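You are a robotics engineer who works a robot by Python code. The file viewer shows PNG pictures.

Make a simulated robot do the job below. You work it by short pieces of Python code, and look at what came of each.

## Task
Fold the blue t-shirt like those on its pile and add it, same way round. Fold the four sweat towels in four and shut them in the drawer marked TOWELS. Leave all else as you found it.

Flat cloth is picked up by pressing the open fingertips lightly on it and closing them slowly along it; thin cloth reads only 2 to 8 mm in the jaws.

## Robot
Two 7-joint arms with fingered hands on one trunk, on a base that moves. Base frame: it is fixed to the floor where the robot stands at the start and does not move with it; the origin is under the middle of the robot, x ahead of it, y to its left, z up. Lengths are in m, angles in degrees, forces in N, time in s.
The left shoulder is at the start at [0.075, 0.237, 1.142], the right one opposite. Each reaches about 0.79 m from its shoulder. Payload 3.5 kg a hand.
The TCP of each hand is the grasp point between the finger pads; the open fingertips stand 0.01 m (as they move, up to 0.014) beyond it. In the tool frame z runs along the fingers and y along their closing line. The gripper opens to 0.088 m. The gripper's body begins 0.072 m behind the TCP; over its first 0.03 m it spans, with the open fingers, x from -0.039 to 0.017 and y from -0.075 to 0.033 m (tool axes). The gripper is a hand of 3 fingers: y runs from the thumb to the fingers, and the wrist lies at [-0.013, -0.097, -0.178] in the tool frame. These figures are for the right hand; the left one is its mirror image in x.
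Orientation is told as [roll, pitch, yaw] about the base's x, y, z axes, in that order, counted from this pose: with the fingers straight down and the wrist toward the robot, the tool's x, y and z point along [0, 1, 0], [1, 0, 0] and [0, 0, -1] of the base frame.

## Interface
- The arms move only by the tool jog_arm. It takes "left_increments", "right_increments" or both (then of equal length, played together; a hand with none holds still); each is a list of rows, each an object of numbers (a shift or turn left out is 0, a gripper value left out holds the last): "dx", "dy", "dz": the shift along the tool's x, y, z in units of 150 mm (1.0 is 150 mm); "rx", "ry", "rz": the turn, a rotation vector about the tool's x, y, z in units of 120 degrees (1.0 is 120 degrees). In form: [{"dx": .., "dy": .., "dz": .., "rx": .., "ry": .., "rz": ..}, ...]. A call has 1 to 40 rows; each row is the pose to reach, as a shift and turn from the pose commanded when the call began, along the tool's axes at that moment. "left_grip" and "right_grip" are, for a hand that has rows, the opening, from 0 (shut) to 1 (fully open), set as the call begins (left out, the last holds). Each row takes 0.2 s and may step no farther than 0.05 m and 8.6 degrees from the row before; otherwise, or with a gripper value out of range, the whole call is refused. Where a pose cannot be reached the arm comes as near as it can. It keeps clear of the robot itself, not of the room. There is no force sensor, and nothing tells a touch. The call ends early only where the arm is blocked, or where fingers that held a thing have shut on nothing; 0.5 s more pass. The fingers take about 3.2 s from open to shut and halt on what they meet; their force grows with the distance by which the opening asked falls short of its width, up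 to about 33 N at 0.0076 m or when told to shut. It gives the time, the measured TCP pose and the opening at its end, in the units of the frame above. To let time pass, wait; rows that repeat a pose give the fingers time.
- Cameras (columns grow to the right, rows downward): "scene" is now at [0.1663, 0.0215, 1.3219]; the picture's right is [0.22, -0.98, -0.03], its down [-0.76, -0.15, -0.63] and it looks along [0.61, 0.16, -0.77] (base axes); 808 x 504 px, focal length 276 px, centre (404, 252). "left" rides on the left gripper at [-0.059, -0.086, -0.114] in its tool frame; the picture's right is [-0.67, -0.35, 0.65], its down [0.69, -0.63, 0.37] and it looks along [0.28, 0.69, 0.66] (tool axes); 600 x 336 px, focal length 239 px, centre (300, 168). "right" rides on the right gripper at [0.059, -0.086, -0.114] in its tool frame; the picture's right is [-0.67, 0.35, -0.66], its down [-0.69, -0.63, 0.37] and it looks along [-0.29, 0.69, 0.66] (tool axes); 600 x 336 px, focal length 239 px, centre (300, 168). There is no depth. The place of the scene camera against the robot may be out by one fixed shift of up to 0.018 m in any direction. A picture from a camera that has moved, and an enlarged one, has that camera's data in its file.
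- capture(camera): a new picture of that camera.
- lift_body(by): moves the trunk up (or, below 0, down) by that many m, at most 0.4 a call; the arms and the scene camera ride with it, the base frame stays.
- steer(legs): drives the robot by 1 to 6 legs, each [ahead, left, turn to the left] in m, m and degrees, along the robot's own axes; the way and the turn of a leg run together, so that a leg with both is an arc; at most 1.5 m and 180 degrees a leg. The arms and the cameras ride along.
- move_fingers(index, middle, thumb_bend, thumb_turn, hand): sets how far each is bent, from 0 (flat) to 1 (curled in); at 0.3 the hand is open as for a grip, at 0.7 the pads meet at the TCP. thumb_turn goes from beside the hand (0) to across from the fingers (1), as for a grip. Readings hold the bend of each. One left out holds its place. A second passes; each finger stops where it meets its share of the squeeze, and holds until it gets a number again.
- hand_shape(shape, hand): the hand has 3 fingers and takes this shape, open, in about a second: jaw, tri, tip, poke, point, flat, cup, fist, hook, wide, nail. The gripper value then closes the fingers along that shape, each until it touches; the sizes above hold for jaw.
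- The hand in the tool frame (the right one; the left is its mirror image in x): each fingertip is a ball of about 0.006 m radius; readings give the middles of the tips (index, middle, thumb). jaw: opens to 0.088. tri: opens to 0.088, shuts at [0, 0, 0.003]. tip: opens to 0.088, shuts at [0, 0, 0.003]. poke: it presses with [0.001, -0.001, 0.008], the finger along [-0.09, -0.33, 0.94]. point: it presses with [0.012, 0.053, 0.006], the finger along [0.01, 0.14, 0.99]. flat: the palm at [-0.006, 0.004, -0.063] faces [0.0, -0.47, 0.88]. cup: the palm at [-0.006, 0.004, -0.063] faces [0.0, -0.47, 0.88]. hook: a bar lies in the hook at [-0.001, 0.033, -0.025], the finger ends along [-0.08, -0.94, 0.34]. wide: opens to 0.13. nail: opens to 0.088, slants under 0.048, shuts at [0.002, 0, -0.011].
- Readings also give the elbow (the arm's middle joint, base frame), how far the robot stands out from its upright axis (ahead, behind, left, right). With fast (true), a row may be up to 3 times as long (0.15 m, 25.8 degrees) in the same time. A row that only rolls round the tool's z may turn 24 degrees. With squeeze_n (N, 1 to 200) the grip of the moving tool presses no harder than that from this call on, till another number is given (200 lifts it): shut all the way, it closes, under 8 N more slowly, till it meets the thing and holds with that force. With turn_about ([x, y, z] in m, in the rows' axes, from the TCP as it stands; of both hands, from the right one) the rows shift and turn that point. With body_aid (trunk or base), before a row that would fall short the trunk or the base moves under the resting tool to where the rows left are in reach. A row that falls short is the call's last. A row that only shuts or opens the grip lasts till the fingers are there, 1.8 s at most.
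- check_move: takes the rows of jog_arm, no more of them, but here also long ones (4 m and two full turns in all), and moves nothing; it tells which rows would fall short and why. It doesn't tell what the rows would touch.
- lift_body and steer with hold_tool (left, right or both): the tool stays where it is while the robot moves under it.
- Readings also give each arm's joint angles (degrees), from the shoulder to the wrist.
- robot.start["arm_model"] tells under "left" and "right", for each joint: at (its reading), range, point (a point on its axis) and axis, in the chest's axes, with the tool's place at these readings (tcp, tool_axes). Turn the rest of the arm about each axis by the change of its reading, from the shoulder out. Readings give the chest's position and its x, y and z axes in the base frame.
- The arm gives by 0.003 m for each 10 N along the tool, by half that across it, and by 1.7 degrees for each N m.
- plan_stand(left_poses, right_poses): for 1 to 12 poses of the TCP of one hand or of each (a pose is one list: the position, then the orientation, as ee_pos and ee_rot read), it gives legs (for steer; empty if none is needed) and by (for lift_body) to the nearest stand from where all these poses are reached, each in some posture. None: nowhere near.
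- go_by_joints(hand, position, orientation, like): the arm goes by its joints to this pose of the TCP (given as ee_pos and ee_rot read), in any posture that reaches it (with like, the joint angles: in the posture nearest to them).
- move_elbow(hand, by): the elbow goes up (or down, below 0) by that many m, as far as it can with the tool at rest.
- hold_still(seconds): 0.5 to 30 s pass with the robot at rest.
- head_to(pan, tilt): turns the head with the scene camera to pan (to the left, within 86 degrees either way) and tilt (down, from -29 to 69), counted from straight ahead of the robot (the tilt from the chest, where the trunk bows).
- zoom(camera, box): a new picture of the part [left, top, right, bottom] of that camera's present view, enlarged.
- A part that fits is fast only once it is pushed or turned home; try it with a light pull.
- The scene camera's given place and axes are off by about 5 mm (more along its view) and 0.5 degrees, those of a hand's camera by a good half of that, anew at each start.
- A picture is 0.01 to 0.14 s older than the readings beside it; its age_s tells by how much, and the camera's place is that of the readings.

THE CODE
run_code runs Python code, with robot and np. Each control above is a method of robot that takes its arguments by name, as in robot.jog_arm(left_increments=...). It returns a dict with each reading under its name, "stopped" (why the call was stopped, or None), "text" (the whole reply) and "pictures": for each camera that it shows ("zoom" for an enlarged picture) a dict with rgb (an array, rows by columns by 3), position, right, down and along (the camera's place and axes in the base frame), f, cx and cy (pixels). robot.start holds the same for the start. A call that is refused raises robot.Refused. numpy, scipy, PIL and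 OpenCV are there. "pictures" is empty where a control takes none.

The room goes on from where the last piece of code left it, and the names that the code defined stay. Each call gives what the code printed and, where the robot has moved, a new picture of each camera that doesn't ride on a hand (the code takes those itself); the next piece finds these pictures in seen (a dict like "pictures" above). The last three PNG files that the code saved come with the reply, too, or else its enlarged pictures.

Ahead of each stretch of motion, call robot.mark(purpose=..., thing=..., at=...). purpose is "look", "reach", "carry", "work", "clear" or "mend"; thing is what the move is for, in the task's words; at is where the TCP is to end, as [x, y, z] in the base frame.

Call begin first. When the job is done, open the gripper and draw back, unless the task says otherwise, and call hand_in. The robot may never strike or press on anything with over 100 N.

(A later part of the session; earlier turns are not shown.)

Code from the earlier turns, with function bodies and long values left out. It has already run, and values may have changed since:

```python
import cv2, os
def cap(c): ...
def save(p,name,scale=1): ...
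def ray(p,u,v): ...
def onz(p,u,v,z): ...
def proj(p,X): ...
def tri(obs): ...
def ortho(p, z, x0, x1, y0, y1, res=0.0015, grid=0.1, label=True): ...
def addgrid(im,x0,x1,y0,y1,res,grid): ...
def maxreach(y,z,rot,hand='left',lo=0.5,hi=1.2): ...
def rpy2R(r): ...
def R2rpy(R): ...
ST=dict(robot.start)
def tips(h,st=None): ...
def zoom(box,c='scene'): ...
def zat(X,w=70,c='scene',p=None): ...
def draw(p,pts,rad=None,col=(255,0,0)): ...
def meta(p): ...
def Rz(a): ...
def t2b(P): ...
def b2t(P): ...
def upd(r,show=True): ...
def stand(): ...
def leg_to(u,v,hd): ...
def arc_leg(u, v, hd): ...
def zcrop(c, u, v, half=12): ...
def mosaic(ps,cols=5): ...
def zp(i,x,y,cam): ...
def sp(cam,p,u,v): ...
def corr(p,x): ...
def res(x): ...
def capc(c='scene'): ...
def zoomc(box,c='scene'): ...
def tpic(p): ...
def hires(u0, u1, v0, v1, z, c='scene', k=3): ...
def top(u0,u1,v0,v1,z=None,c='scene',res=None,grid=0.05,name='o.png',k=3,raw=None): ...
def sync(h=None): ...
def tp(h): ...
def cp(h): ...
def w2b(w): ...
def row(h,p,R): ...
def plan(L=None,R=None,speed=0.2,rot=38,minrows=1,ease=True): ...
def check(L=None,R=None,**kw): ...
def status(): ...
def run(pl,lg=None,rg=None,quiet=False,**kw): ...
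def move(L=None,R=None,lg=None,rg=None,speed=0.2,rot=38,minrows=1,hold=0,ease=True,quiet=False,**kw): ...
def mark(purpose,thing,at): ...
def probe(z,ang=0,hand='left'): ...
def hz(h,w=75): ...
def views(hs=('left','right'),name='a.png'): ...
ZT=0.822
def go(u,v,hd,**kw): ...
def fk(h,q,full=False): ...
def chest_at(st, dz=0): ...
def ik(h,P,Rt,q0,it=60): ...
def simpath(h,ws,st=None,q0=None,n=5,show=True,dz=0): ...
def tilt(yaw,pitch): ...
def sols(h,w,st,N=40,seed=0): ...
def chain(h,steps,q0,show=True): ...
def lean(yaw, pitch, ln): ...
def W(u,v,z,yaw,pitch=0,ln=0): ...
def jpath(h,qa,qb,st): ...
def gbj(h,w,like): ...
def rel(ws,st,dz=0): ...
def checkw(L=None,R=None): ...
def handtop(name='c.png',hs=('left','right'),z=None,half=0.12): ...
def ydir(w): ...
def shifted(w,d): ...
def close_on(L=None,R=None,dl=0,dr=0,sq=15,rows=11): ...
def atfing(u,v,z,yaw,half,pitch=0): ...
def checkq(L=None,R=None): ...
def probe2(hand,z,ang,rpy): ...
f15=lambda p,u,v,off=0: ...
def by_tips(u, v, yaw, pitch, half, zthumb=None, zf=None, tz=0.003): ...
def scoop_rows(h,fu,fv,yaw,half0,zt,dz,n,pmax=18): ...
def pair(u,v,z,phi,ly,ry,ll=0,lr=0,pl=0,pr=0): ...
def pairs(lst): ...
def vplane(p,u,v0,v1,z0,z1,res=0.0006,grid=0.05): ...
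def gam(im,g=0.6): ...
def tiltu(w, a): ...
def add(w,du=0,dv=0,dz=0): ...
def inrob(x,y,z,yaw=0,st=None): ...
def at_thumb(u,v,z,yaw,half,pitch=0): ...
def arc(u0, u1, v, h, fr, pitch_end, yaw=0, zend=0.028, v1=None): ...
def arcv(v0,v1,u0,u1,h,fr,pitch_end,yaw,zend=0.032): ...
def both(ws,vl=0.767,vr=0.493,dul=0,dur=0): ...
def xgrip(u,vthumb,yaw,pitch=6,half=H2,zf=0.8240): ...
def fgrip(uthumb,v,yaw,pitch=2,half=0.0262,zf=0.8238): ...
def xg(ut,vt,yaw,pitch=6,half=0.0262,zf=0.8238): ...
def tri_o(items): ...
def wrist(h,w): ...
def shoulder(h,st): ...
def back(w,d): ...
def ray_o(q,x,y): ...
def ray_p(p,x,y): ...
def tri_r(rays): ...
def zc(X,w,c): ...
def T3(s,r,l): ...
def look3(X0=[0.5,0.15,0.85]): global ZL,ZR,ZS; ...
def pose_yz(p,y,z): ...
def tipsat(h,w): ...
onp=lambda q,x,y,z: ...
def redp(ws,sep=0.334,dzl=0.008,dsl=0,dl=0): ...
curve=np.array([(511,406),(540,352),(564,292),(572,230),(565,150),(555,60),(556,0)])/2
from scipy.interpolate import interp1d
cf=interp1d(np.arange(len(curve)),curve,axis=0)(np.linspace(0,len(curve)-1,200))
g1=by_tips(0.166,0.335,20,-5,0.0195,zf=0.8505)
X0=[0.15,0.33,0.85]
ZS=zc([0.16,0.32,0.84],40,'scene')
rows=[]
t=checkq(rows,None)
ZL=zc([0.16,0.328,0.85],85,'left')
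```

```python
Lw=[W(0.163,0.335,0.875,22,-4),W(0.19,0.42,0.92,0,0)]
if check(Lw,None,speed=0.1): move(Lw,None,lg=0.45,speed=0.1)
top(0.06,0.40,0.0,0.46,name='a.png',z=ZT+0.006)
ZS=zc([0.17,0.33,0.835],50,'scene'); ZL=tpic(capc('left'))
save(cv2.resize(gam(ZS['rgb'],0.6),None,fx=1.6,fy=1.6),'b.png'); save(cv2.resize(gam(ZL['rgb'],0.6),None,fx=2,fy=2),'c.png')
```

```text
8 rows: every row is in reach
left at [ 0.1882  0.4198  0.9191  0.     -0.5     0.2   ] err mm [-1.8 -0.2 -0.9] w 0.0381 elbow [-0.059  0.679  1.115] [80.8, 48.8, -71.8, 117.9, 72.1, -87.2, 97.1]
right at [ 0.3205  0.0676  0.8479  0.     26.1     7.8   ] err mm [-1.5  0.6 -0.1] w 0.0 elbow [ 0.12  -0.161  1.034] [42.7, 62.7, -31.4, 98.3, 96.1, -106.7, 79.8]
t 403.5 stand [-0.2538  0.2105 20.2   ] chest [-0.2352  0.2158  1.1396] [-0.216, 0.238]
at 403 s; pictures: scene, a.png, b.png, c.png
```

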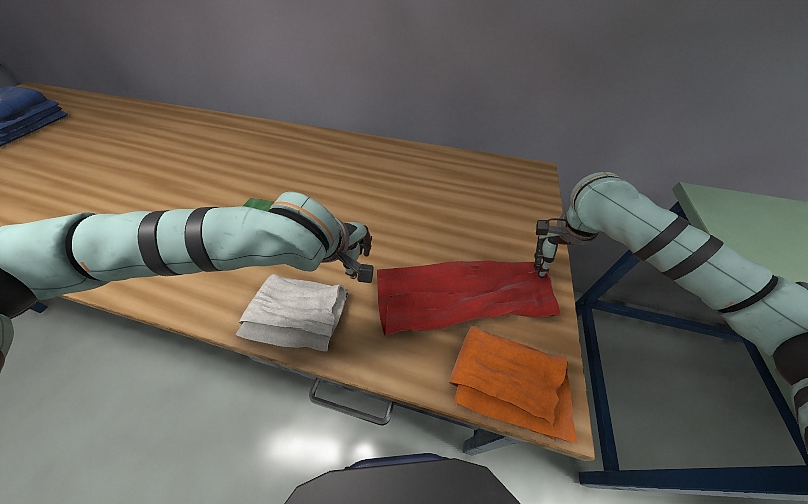

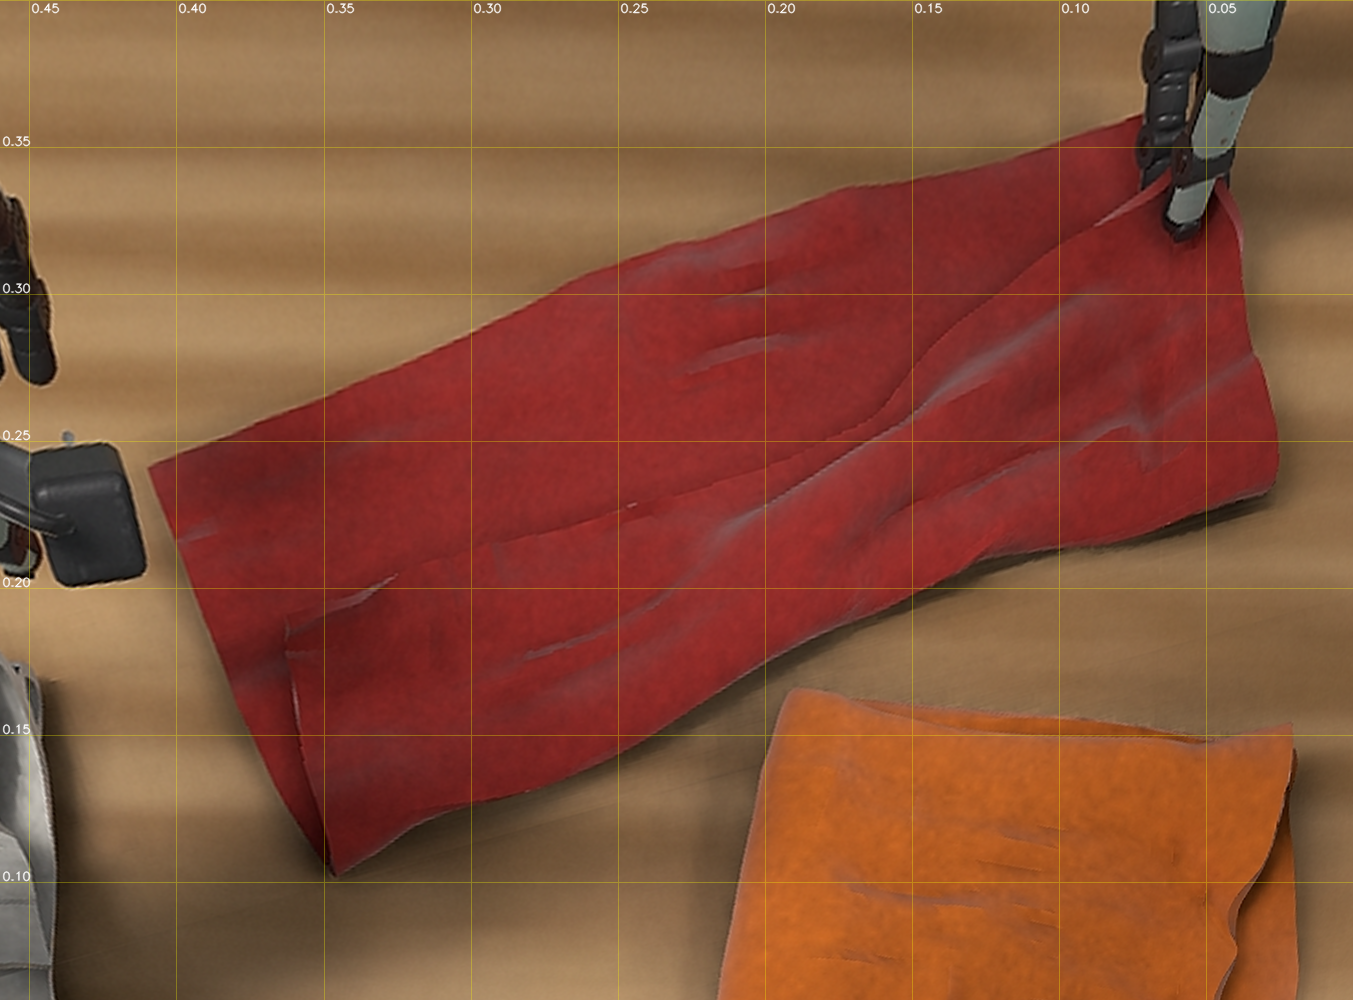

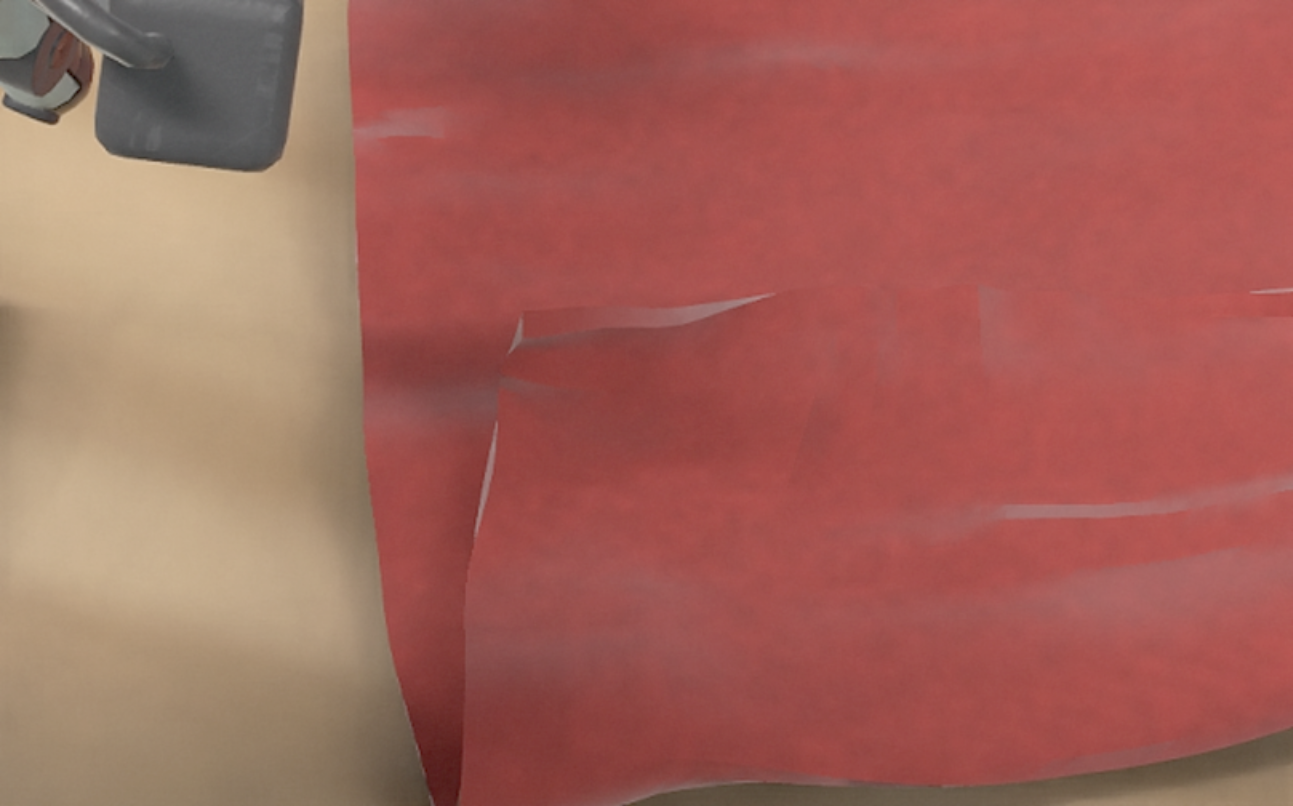

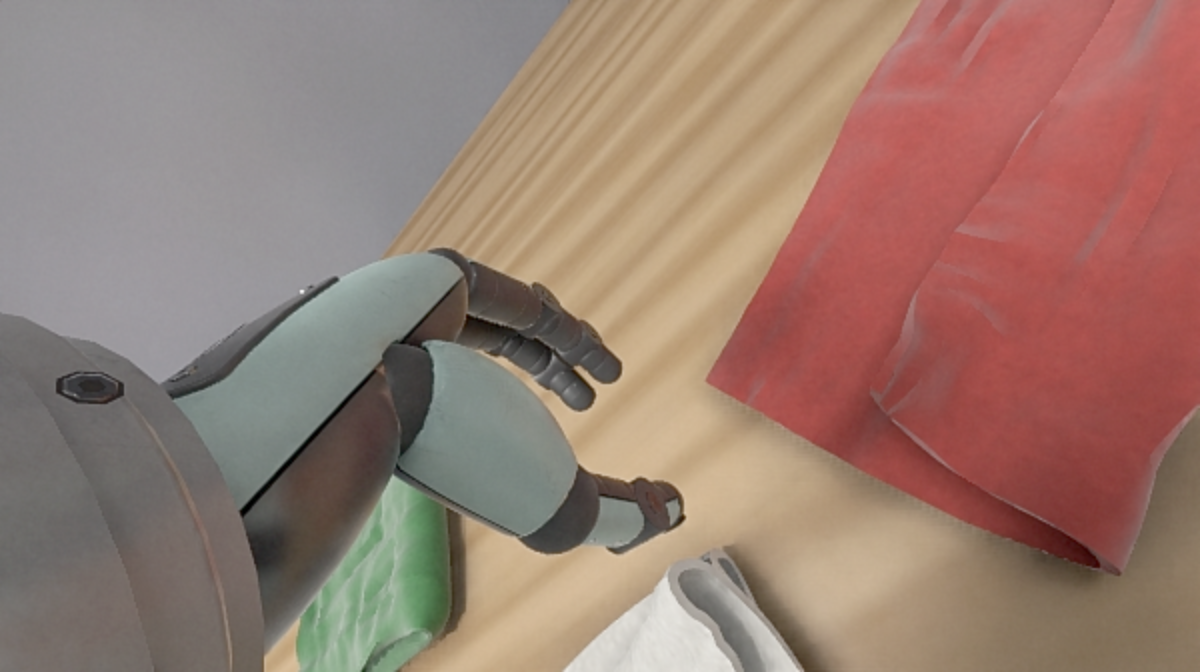

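```python
print('A',tri_r([ray_p(ZS,523/1.6,312/1.6),ray_p(ZL,870/2,392/2)]))
print('C',onp(ZL,707,380,0.826))
ZL2=zc([0.185,0.35,0.835],60,'left'); save(cv2.resize(gam(ZL2['rgb'],0.6),None,fx=2,fy=2),'a.png')
ZS2=zc([0.185,0.35,0.835],24,'scene'); im=gam(ZS2['rgb'],0.6).astype(float); im=np.clip((im-im.mean())*2.0+140,0,255).astype(np.uint8); save(cv2.resize(im,None,fx=1.6,fy=1.6),'b.png')
```

```text
A (array([0.1738, 0.3569, 0.8583]), [0.0001, 0.0001])
C [0.2435 0.4083 0.826 ]
at 403 s; pictures: a.png, b.png
```

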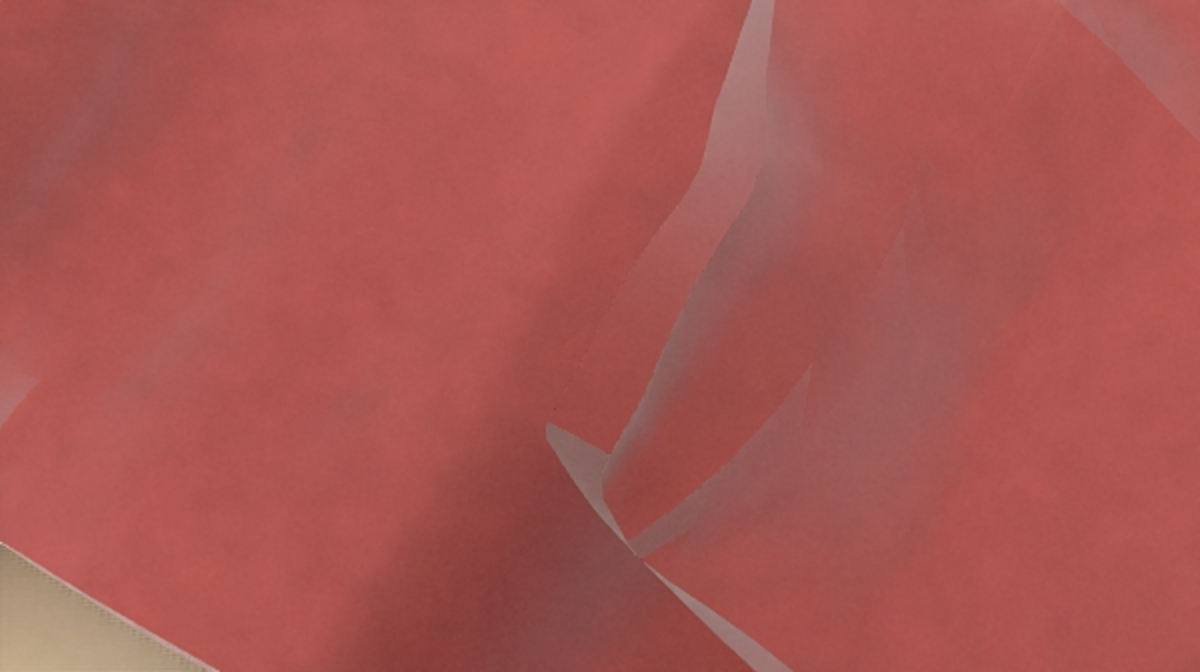

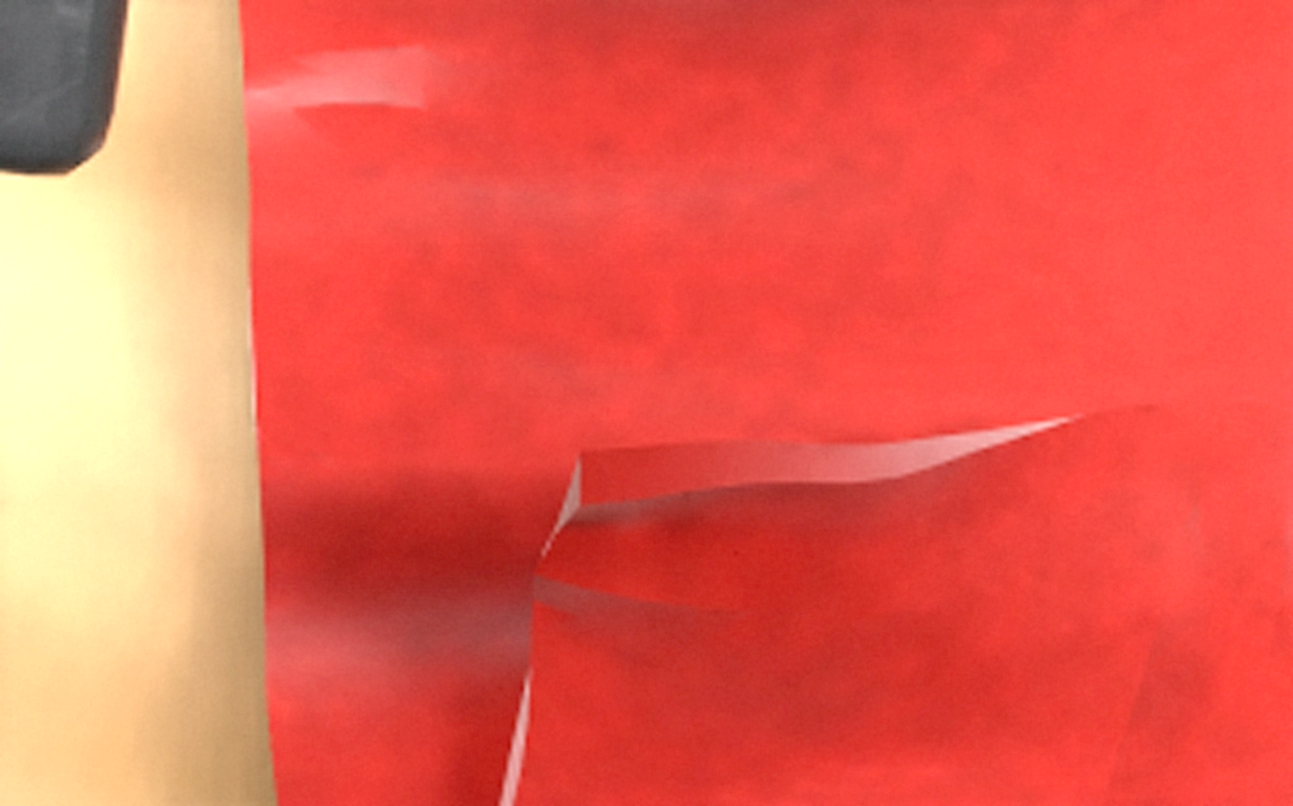

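```python
def T2(s,l): return tri_r([ray_p(ZS2,s[0]/1.6,s[1]/1.6),ray_p(ZL2,l[0]/2,l[1]/2)])
print('A far',T2((581,453),(547,425))); print('A near',T2((581,504),(610,455)))
print('crease',T2((534,580),(638,555)))
print('long bend near',T2((880,482),(765,155))); print('long bend far',T2((900,443),(703,165)))
def epi(spts,lcurve,S=ZS2,L=ZL2,ks=1.6,kl=2):
    c=np.array(lcurve)/kl; cf=interp1d(np.arange(len(c)),c,axis=0)(np.linspace(0,len(c)-1,200))
    for x,y in spts: print((x,y),min((tri_r([ray_p(S,x/ks,y/ks),ray_p(L,*q)]) for q in cf),key=lambda t:sum(t[1])))
print('short edge'); epi([(490,450),(470,560),(463,700)],[(893,420),(950,470),(1020,505),(1090,550),(1118,572)],ZS,ZL)
print('bottom edge'); epi([(352,100),(358,250),(364,400),(375,540),(395,670)],[(707,380),(790,430),(880,478),(970,523),(1030,545),(1090,567)],ZS,ZL)
print('long edge'); epi([(770,293),(870,290),(1000,290)],[(870,392),(890,355),(905,315),(915,290),(955,232),(1000,170),(1040,112)],ZS,ZL)
```

```text
A far (array([0.174 , 0.3566, 0.8587]), [0.0006, 0.0006])
A near (array([0.1698, 0.3552, 0.8587]), [0.0007, 0.0007])
crease (array([0.1668, 0.3584, 0.8503]), [0.0004, 0.0004])
long bend near (array([0.1792, 0.3341, 0.8575]), [0.0012, 0.0012])
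long bend far (array([0.1869, 0.3354, 0.848 ]), [0.0001, 0.0001])
short edge
(490, 450) (array([0.1575, 0.3575, 0.8437]), [0.0, 0.0])
(470, 560) (array([0.1398, 0.355 , 0.8428]), [0.0, 0.0])
(463, 700) (array([0.1165, 0.3483, 0.8476]), [0.0, 0.0])
bottom edge
(352, 100) (array([0.201 , 0.3934, 0.8612]), [0.0001, 0.0001])
(358, 250) (array([0.1813, 0.3862, 0.851 ]), [0.0, 0.0])
(364, 400) (array([0.1498, 0.3736, 0.8645]), [0.0, 0.0])
(375, 540) (array([0.1271, 0.3638, 0.8687]), [0.0001, 0.0001])
(395, 670) (array([0.1356, 0.3662, 0.8082]), [0.0011, 0.0011])
long edge
(770, 293) (array([0.1978, 0.3242, 0.84  ]), [0.0, 0.0])
(870, 290) (array([0.2076, 0.31  , 0.8315]), [0.0, 0.0])
(1000, 290) (array([0.215 , 0.2901, 0.8287]), [0.0, 0.0])
at 403 s; pictures: none, as the robot has not moved
```

```python
sync()
gl=fgrip(0.149,0.332,14,pitch=-3,half=0.025,zf=0.8372)
Lw=[W(0.178,0.36,0.885,10,-2),add(gl,dz=0.022),gl]
mark('mend','red towel',gl)
if check(Lw,None,speed=0.07): move(Lw,None,lg=0.43,speed=0.07)
print(b2t(tips('left')).round(4))
ZL=zc([0.172,0.338,0.84],90,'left'); save(cv2.resize(gam(ZL['rgb'],0.6),None,fx=2,fy=2),'a.png')
```

```text
11 rows: every row is in reach
left at [ 0.1728  0.3381  0.8398  0.     -2.8    13.9   ] err mm [-0.3  0.1  0.2] w 0.0372 elbow [-0.009  0.599  1.06 ] [79.1, 28.6, -83.0, 112.3, 64.0, -106.1, 131.7]
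right at [ 0.321   0.0678  0.8481  0.1    26.1     7.8   ] err mm [0.4 0.3 0.2] w 0.0 elbow [ 0.121 -0.161  1.034] [43.0, 62.9, -31.4, 98.5, 96.4, -107.0, 80.1]
t 405.9 stand [-0.2538  0.2105 20.2   ] chest [-0.2346  0.2156  1.1382] [-0.216, 0.238]
[[0.1984 0.3395 0.838 ]
 [0.1948 0.3526 0.8379]
 [0.148  0.3319 0.8357]]
at 406 s; pictures: scene, a.png
```

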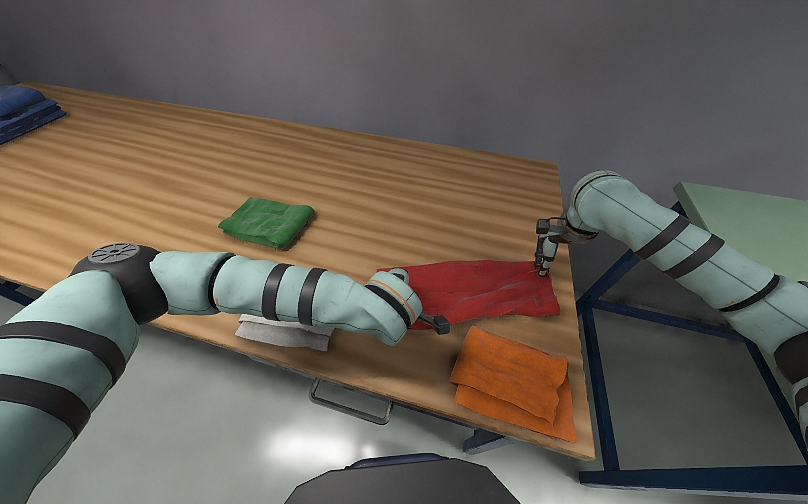

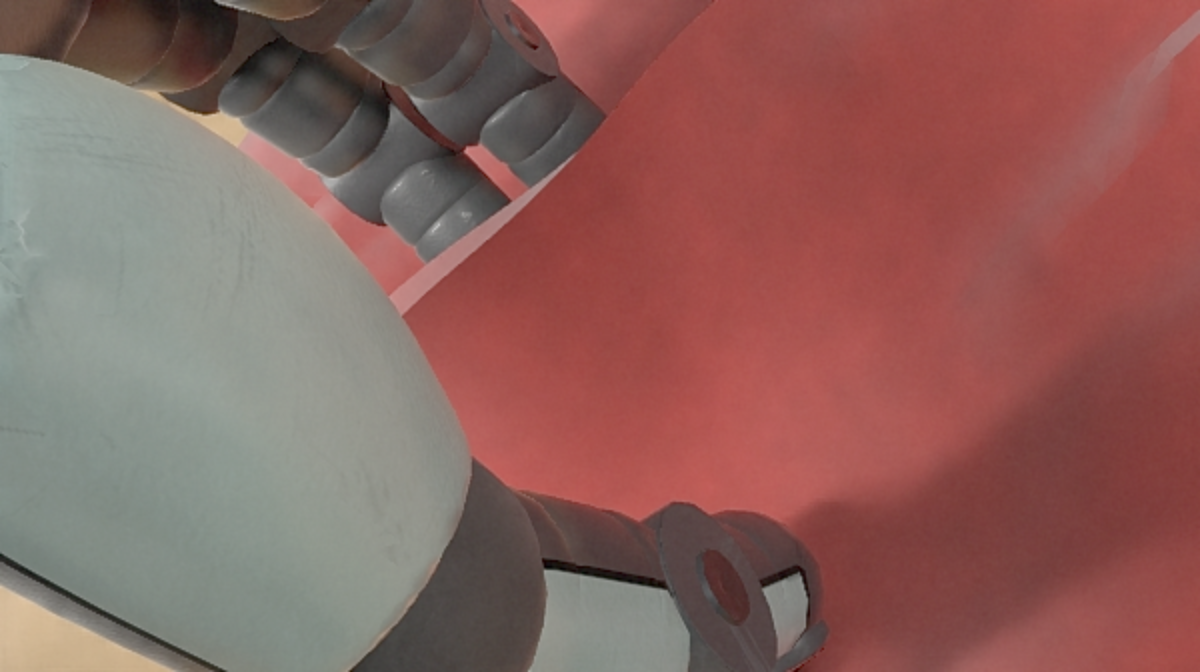

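```python
rows=[]
for i in range(1,9):
    w=shifted(gl,-0.0155*min(1,i/6.5)); w[2]+=[0,0.0005,0.002,0.0035,0.0045,0.005,0.005,0.005][i-1]; rows.append(w)
run({'left':[w2b(w) for w in rows]},lg=0,squeeze_n=15)
print(b2t(tips('left')).round(4),ST['left_bend'])
ZL=zc([0.158,0.335,0.845],90,'left'); save(cv2.resize(gam(ZL['rgb'],0.6),None,fx=2,fy=2),'b.png')
top(0.06,0.40,0.0,0.46,name='a.png',z=ZT+0.006)
```

```text
left at [ 0.1578  0.3339  0.8445  0.     -2.9    13.9   ] err mm [-0.3 -0.4 -0.1] w 0.0 elbow [-0.009  0.599  1.059] [79.1, 28.7, -83.2, 115.5, 65.7, -109.8, 135.3]
right at [ 0.3209  0.0677  0.848   0.1    26.1     7.8   ] err mm [0.3 0.2 0.1] w 0.0 elbow [ 0.121 -0.161  1.034] [43.0, 62.9, -31.4, 98.5, 96.4, -107.0, 80.0]
t 408.0 stand [-0.2538  0.2105 20.2   ] chest [-0.2347  0.2156  1.1382] [-0.216, 0.238]
[[0.1637 0.3297 0.8405]
 [0.1566 0.3444 0.8403]
 [0.152  0.3311 0.8403]] [0.66, 0.71, 0.7, 1.0]
at 408 s; pictures: scene, b.png, a.png
```

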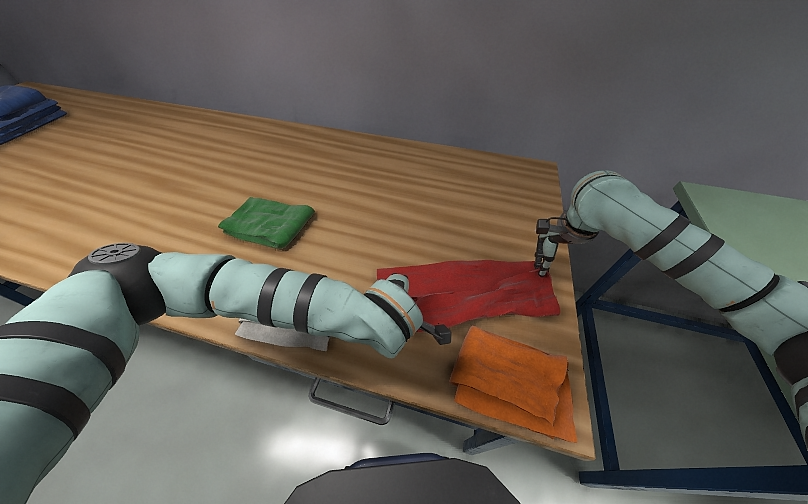

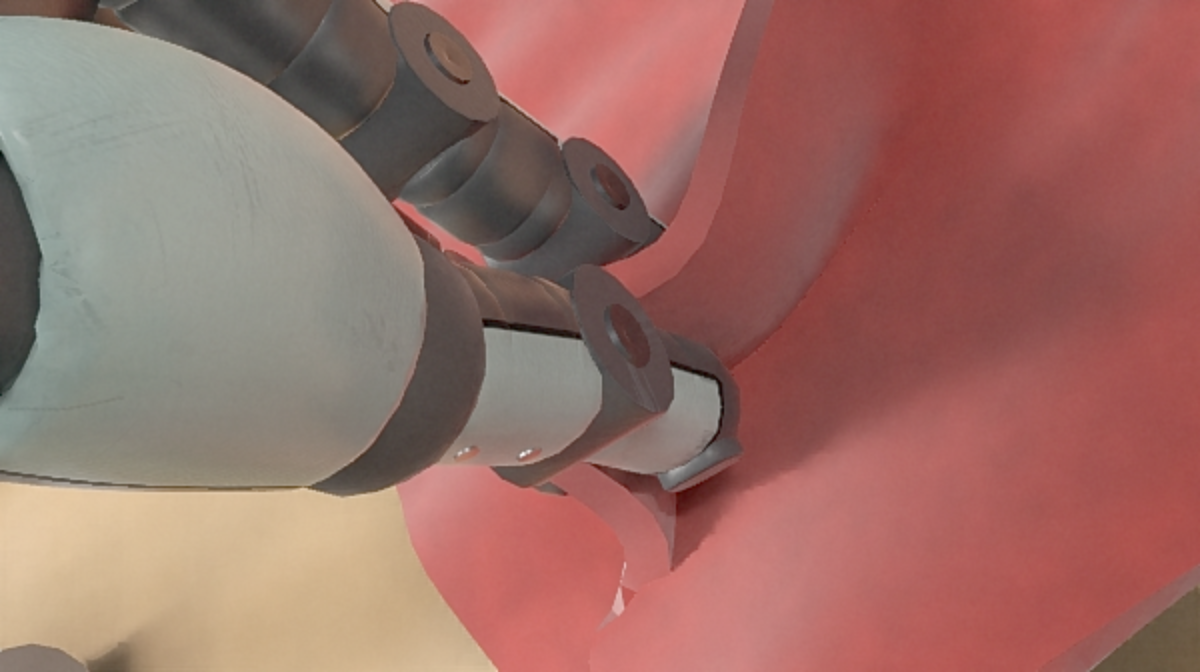

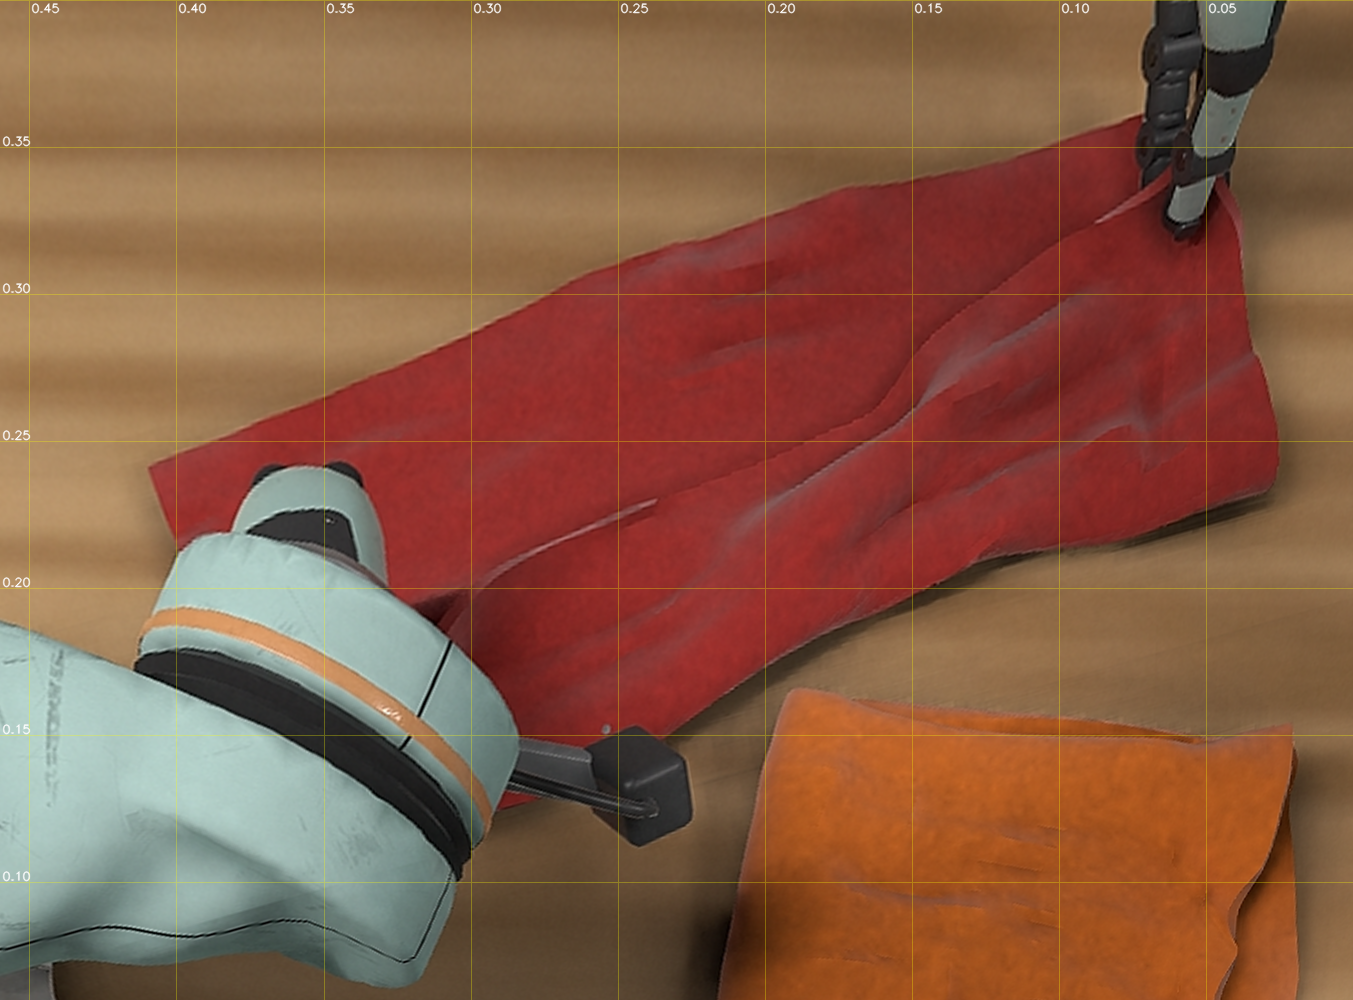

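```python
Lw=[W(0.148,0.34,0.872,16,0),W(0.14,0.347,0.905,18,6),W(0.178,0.362,0.897,19,15),W(0.219,0.375,0.848,19,22)]
Rw=[W(0.30,0.063,0.875,12,22),W(0.272,0.058,0.902,16,18),W(0.297,0.066,0.893,18,21),W(0.333,0.077,0.848,19,26)]
print([round(np.linalg.norm(np.subtract(a[:3],b[:3])),3) for a,b in zip(Lw,Rw)])
if check(Lw,Rw,speed=0.08):
    mark('work','red towel',Lw[-1]); move(Lw,Rw,speed=0.08)
top(0.06,0.40,0.0,0.46,name='a.png',z=ZT+0.006)
views(name='b.png')
```

```text
[np.float64(0.316), np.float64(0.318), np.float64(0.319), np.float64(0.319)]
13 rows: every row is in reach
left at [ 0.2185  0.3747  0.8474  0.3    22.1    18.9   ] err mm [-0.5 -0.3 -0.6] w 0.0 elbow [-0.003  0.591  1.069] [79.9, 27.1, -70.3, 86.1, 91.8, -100.9, 104.6]
right at [ 0.3329  0.0772  0.8482  0.2    26.     19.3   ] err mm [-0.1  0.2  0.2] w 0.0 elbow [ 0.128 -0.147  1.029] [45.0, 59.9, -31.4, 94.2, 96.2, -106.0, 66.3]
t 411.3 stand [-0.2538  0.2105 20.2   ] chest [-0.2348  0.2155  1.1394] [-0.216, 0.238]
at 411 s; pictures: scene, a.png, b.png
```

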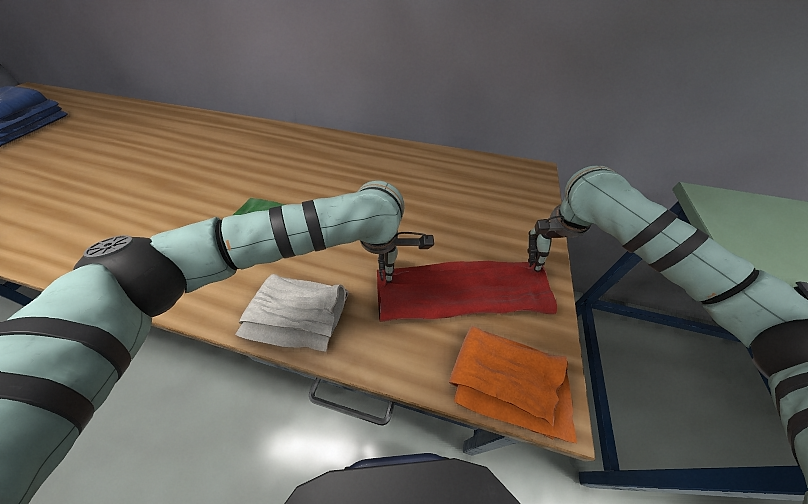

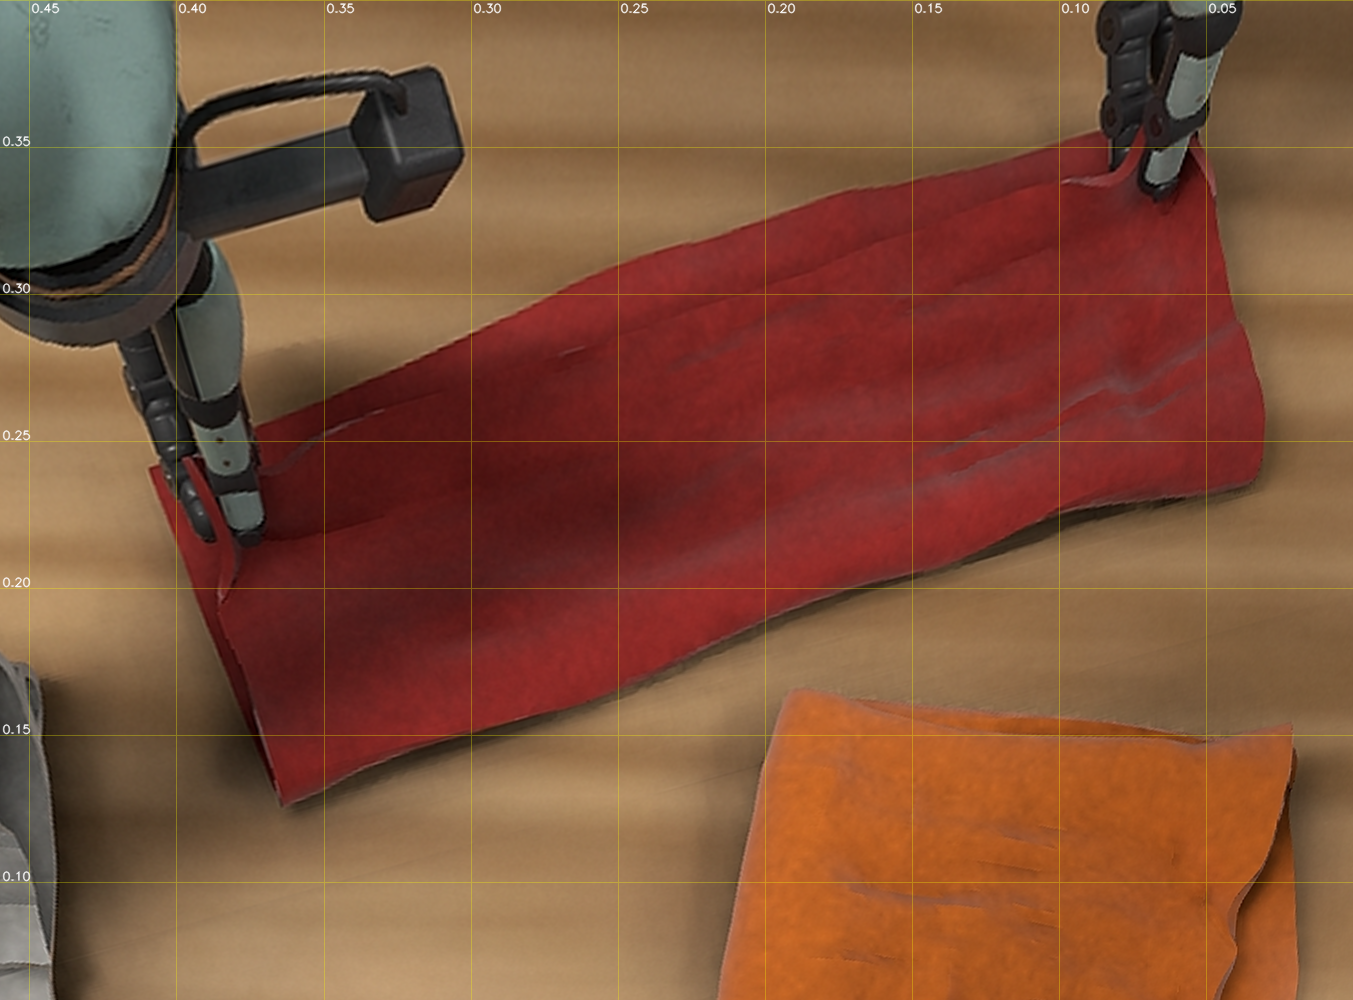

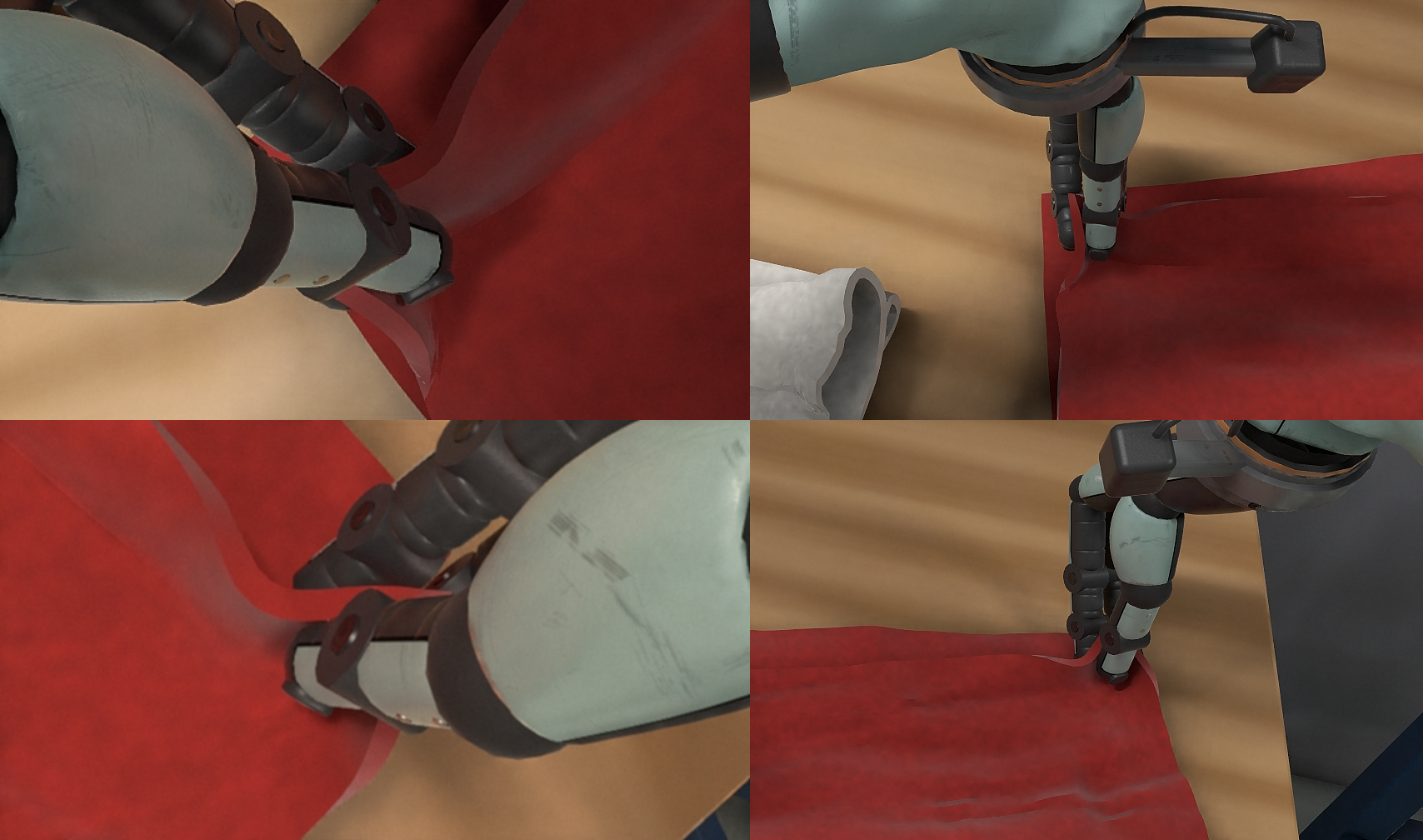

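```python
d19=np.array([np.cos(np.radians(19)),np.sin(np.radians(19))])
def along(w,s,dz,p,yaw=19): return W(w[0]+s*d19[0],w[1]+s*d19[1],w[2]+dz,yaw,p)
l0=cp('left'); r0=cp('right')
Lw=[along(l0,0.012,0.001,20),along(l0,0.032,0.006,15),along(l0,0.04,0.05,7,12),W(0.22,0.50,0.945,0,0)]
Rw=[along(r0,0.012,0.001,23),along(r0,0.03,0.006,17),along(r0,0.03,0.05,8,28),W(0.32,0.13,0.925,55,3)]
if check(Lw,Rw,speed=0.1):
    mark('clear','red towel',Lw[-1]); move(Lw,Rw,lg=0.45,rg=0.48,speed=0.1)
top(0.06,0.40,0.0,0.46,name='a.png',z=ZT+0.008,raw='b.png')
```

```text
12 rows: every row is in reach
left at [ 0.2205  0.4999  0.9445 -0.2     0.3    -0.    ] err mm [ 0.5 -0.1 -0.5] w 0.0397 elbow [-0.092  0.705  1.103] [74.2, 54.7, -58.5, 109.0, 79.3, -83.8, 75.5]
right at [ 0.3207  0.1302  0.9247 -0.1     3.3    54.8   ] err mm [ 0.7  0.2 -0.3] w 0.0422 elbow [ 0.112 -0.166  1.024] [38.8, 61.1, -17.4, 109.1, 95.7, -90.4, 30.3]
t 414.3 stand [-0.2538  0.2105 20.2   ] chest [-0.2349  0.216   1.1386] [-0.216, 0.238]
at 414 s; pictures: scene, a.png, b.png
```

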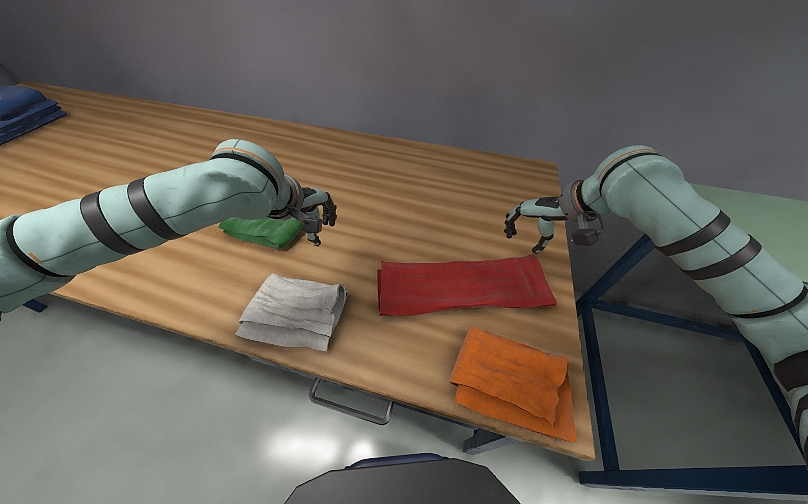

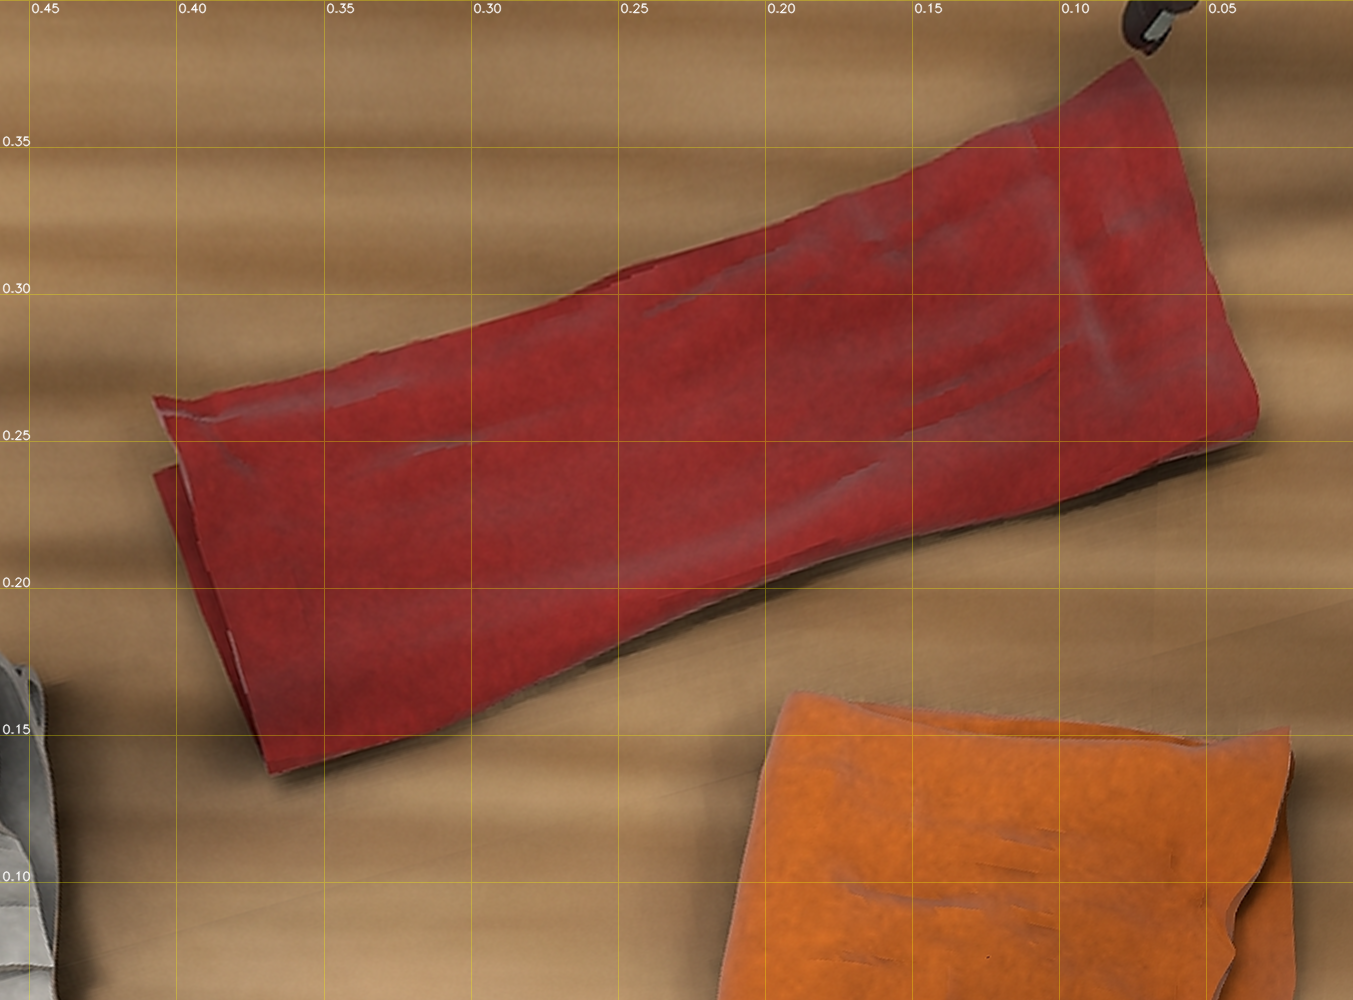

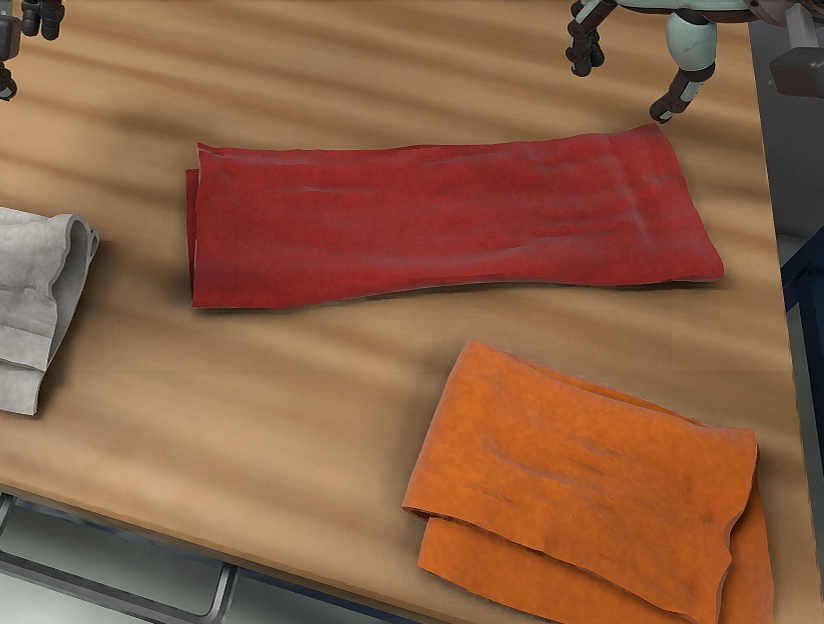

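```python
gR=xg(0.219,0.355,110)
Rw=[W(0.265,0.26,0.915,88,5),W(0.22,0.355,0.885,106,6),add(gR,dz=0.022)]
Lw=[W(0.19,0.55,0.955,0,0),W(0.15,0.61,0.965,0,0),W(0.14,0.63,0.965,0,0)]
if check(Lw,Rw,speed=0.18):
    mark('reach','red towel',gR); move(Lw,Rw,speed=0.18,rot=42)
handtop('c.png',hs=('right',),z=ZT+0.006,half=0.1)
top(0.06,0.40,0.0,0.5,name='a.png',z=ZT+0.008)
```

```text
10 rows: every row is in reach
left at [ 0.1409  0.63    0.9644 -0.2     0.4    -0.    ] err mm [ 0.9  0.  -0.6] w 0.0394 elbow [-0.221  0.758  1.145] [61.8, 81.2, -49.3, 116.6, 89.3, -68.8, 54.4]
right at [  0.2112   0.3798   0.8517   0.2      6.2    109.7   ] err mm [ 1.4 -0.3 -0.5] w 0.0422 elbow [0.15  0.047 0.98 ] [59.6, 23.8, -40.9, 85.6, 98.7, -96.6, -4.9]
t 417.3 stand [-0.2538  0.2105 20.3   ] chest [-0.2358  0.2176  1.1396] [-0.216, 0.238]
at 417 s; pictures: scene, c.png, a.png
```

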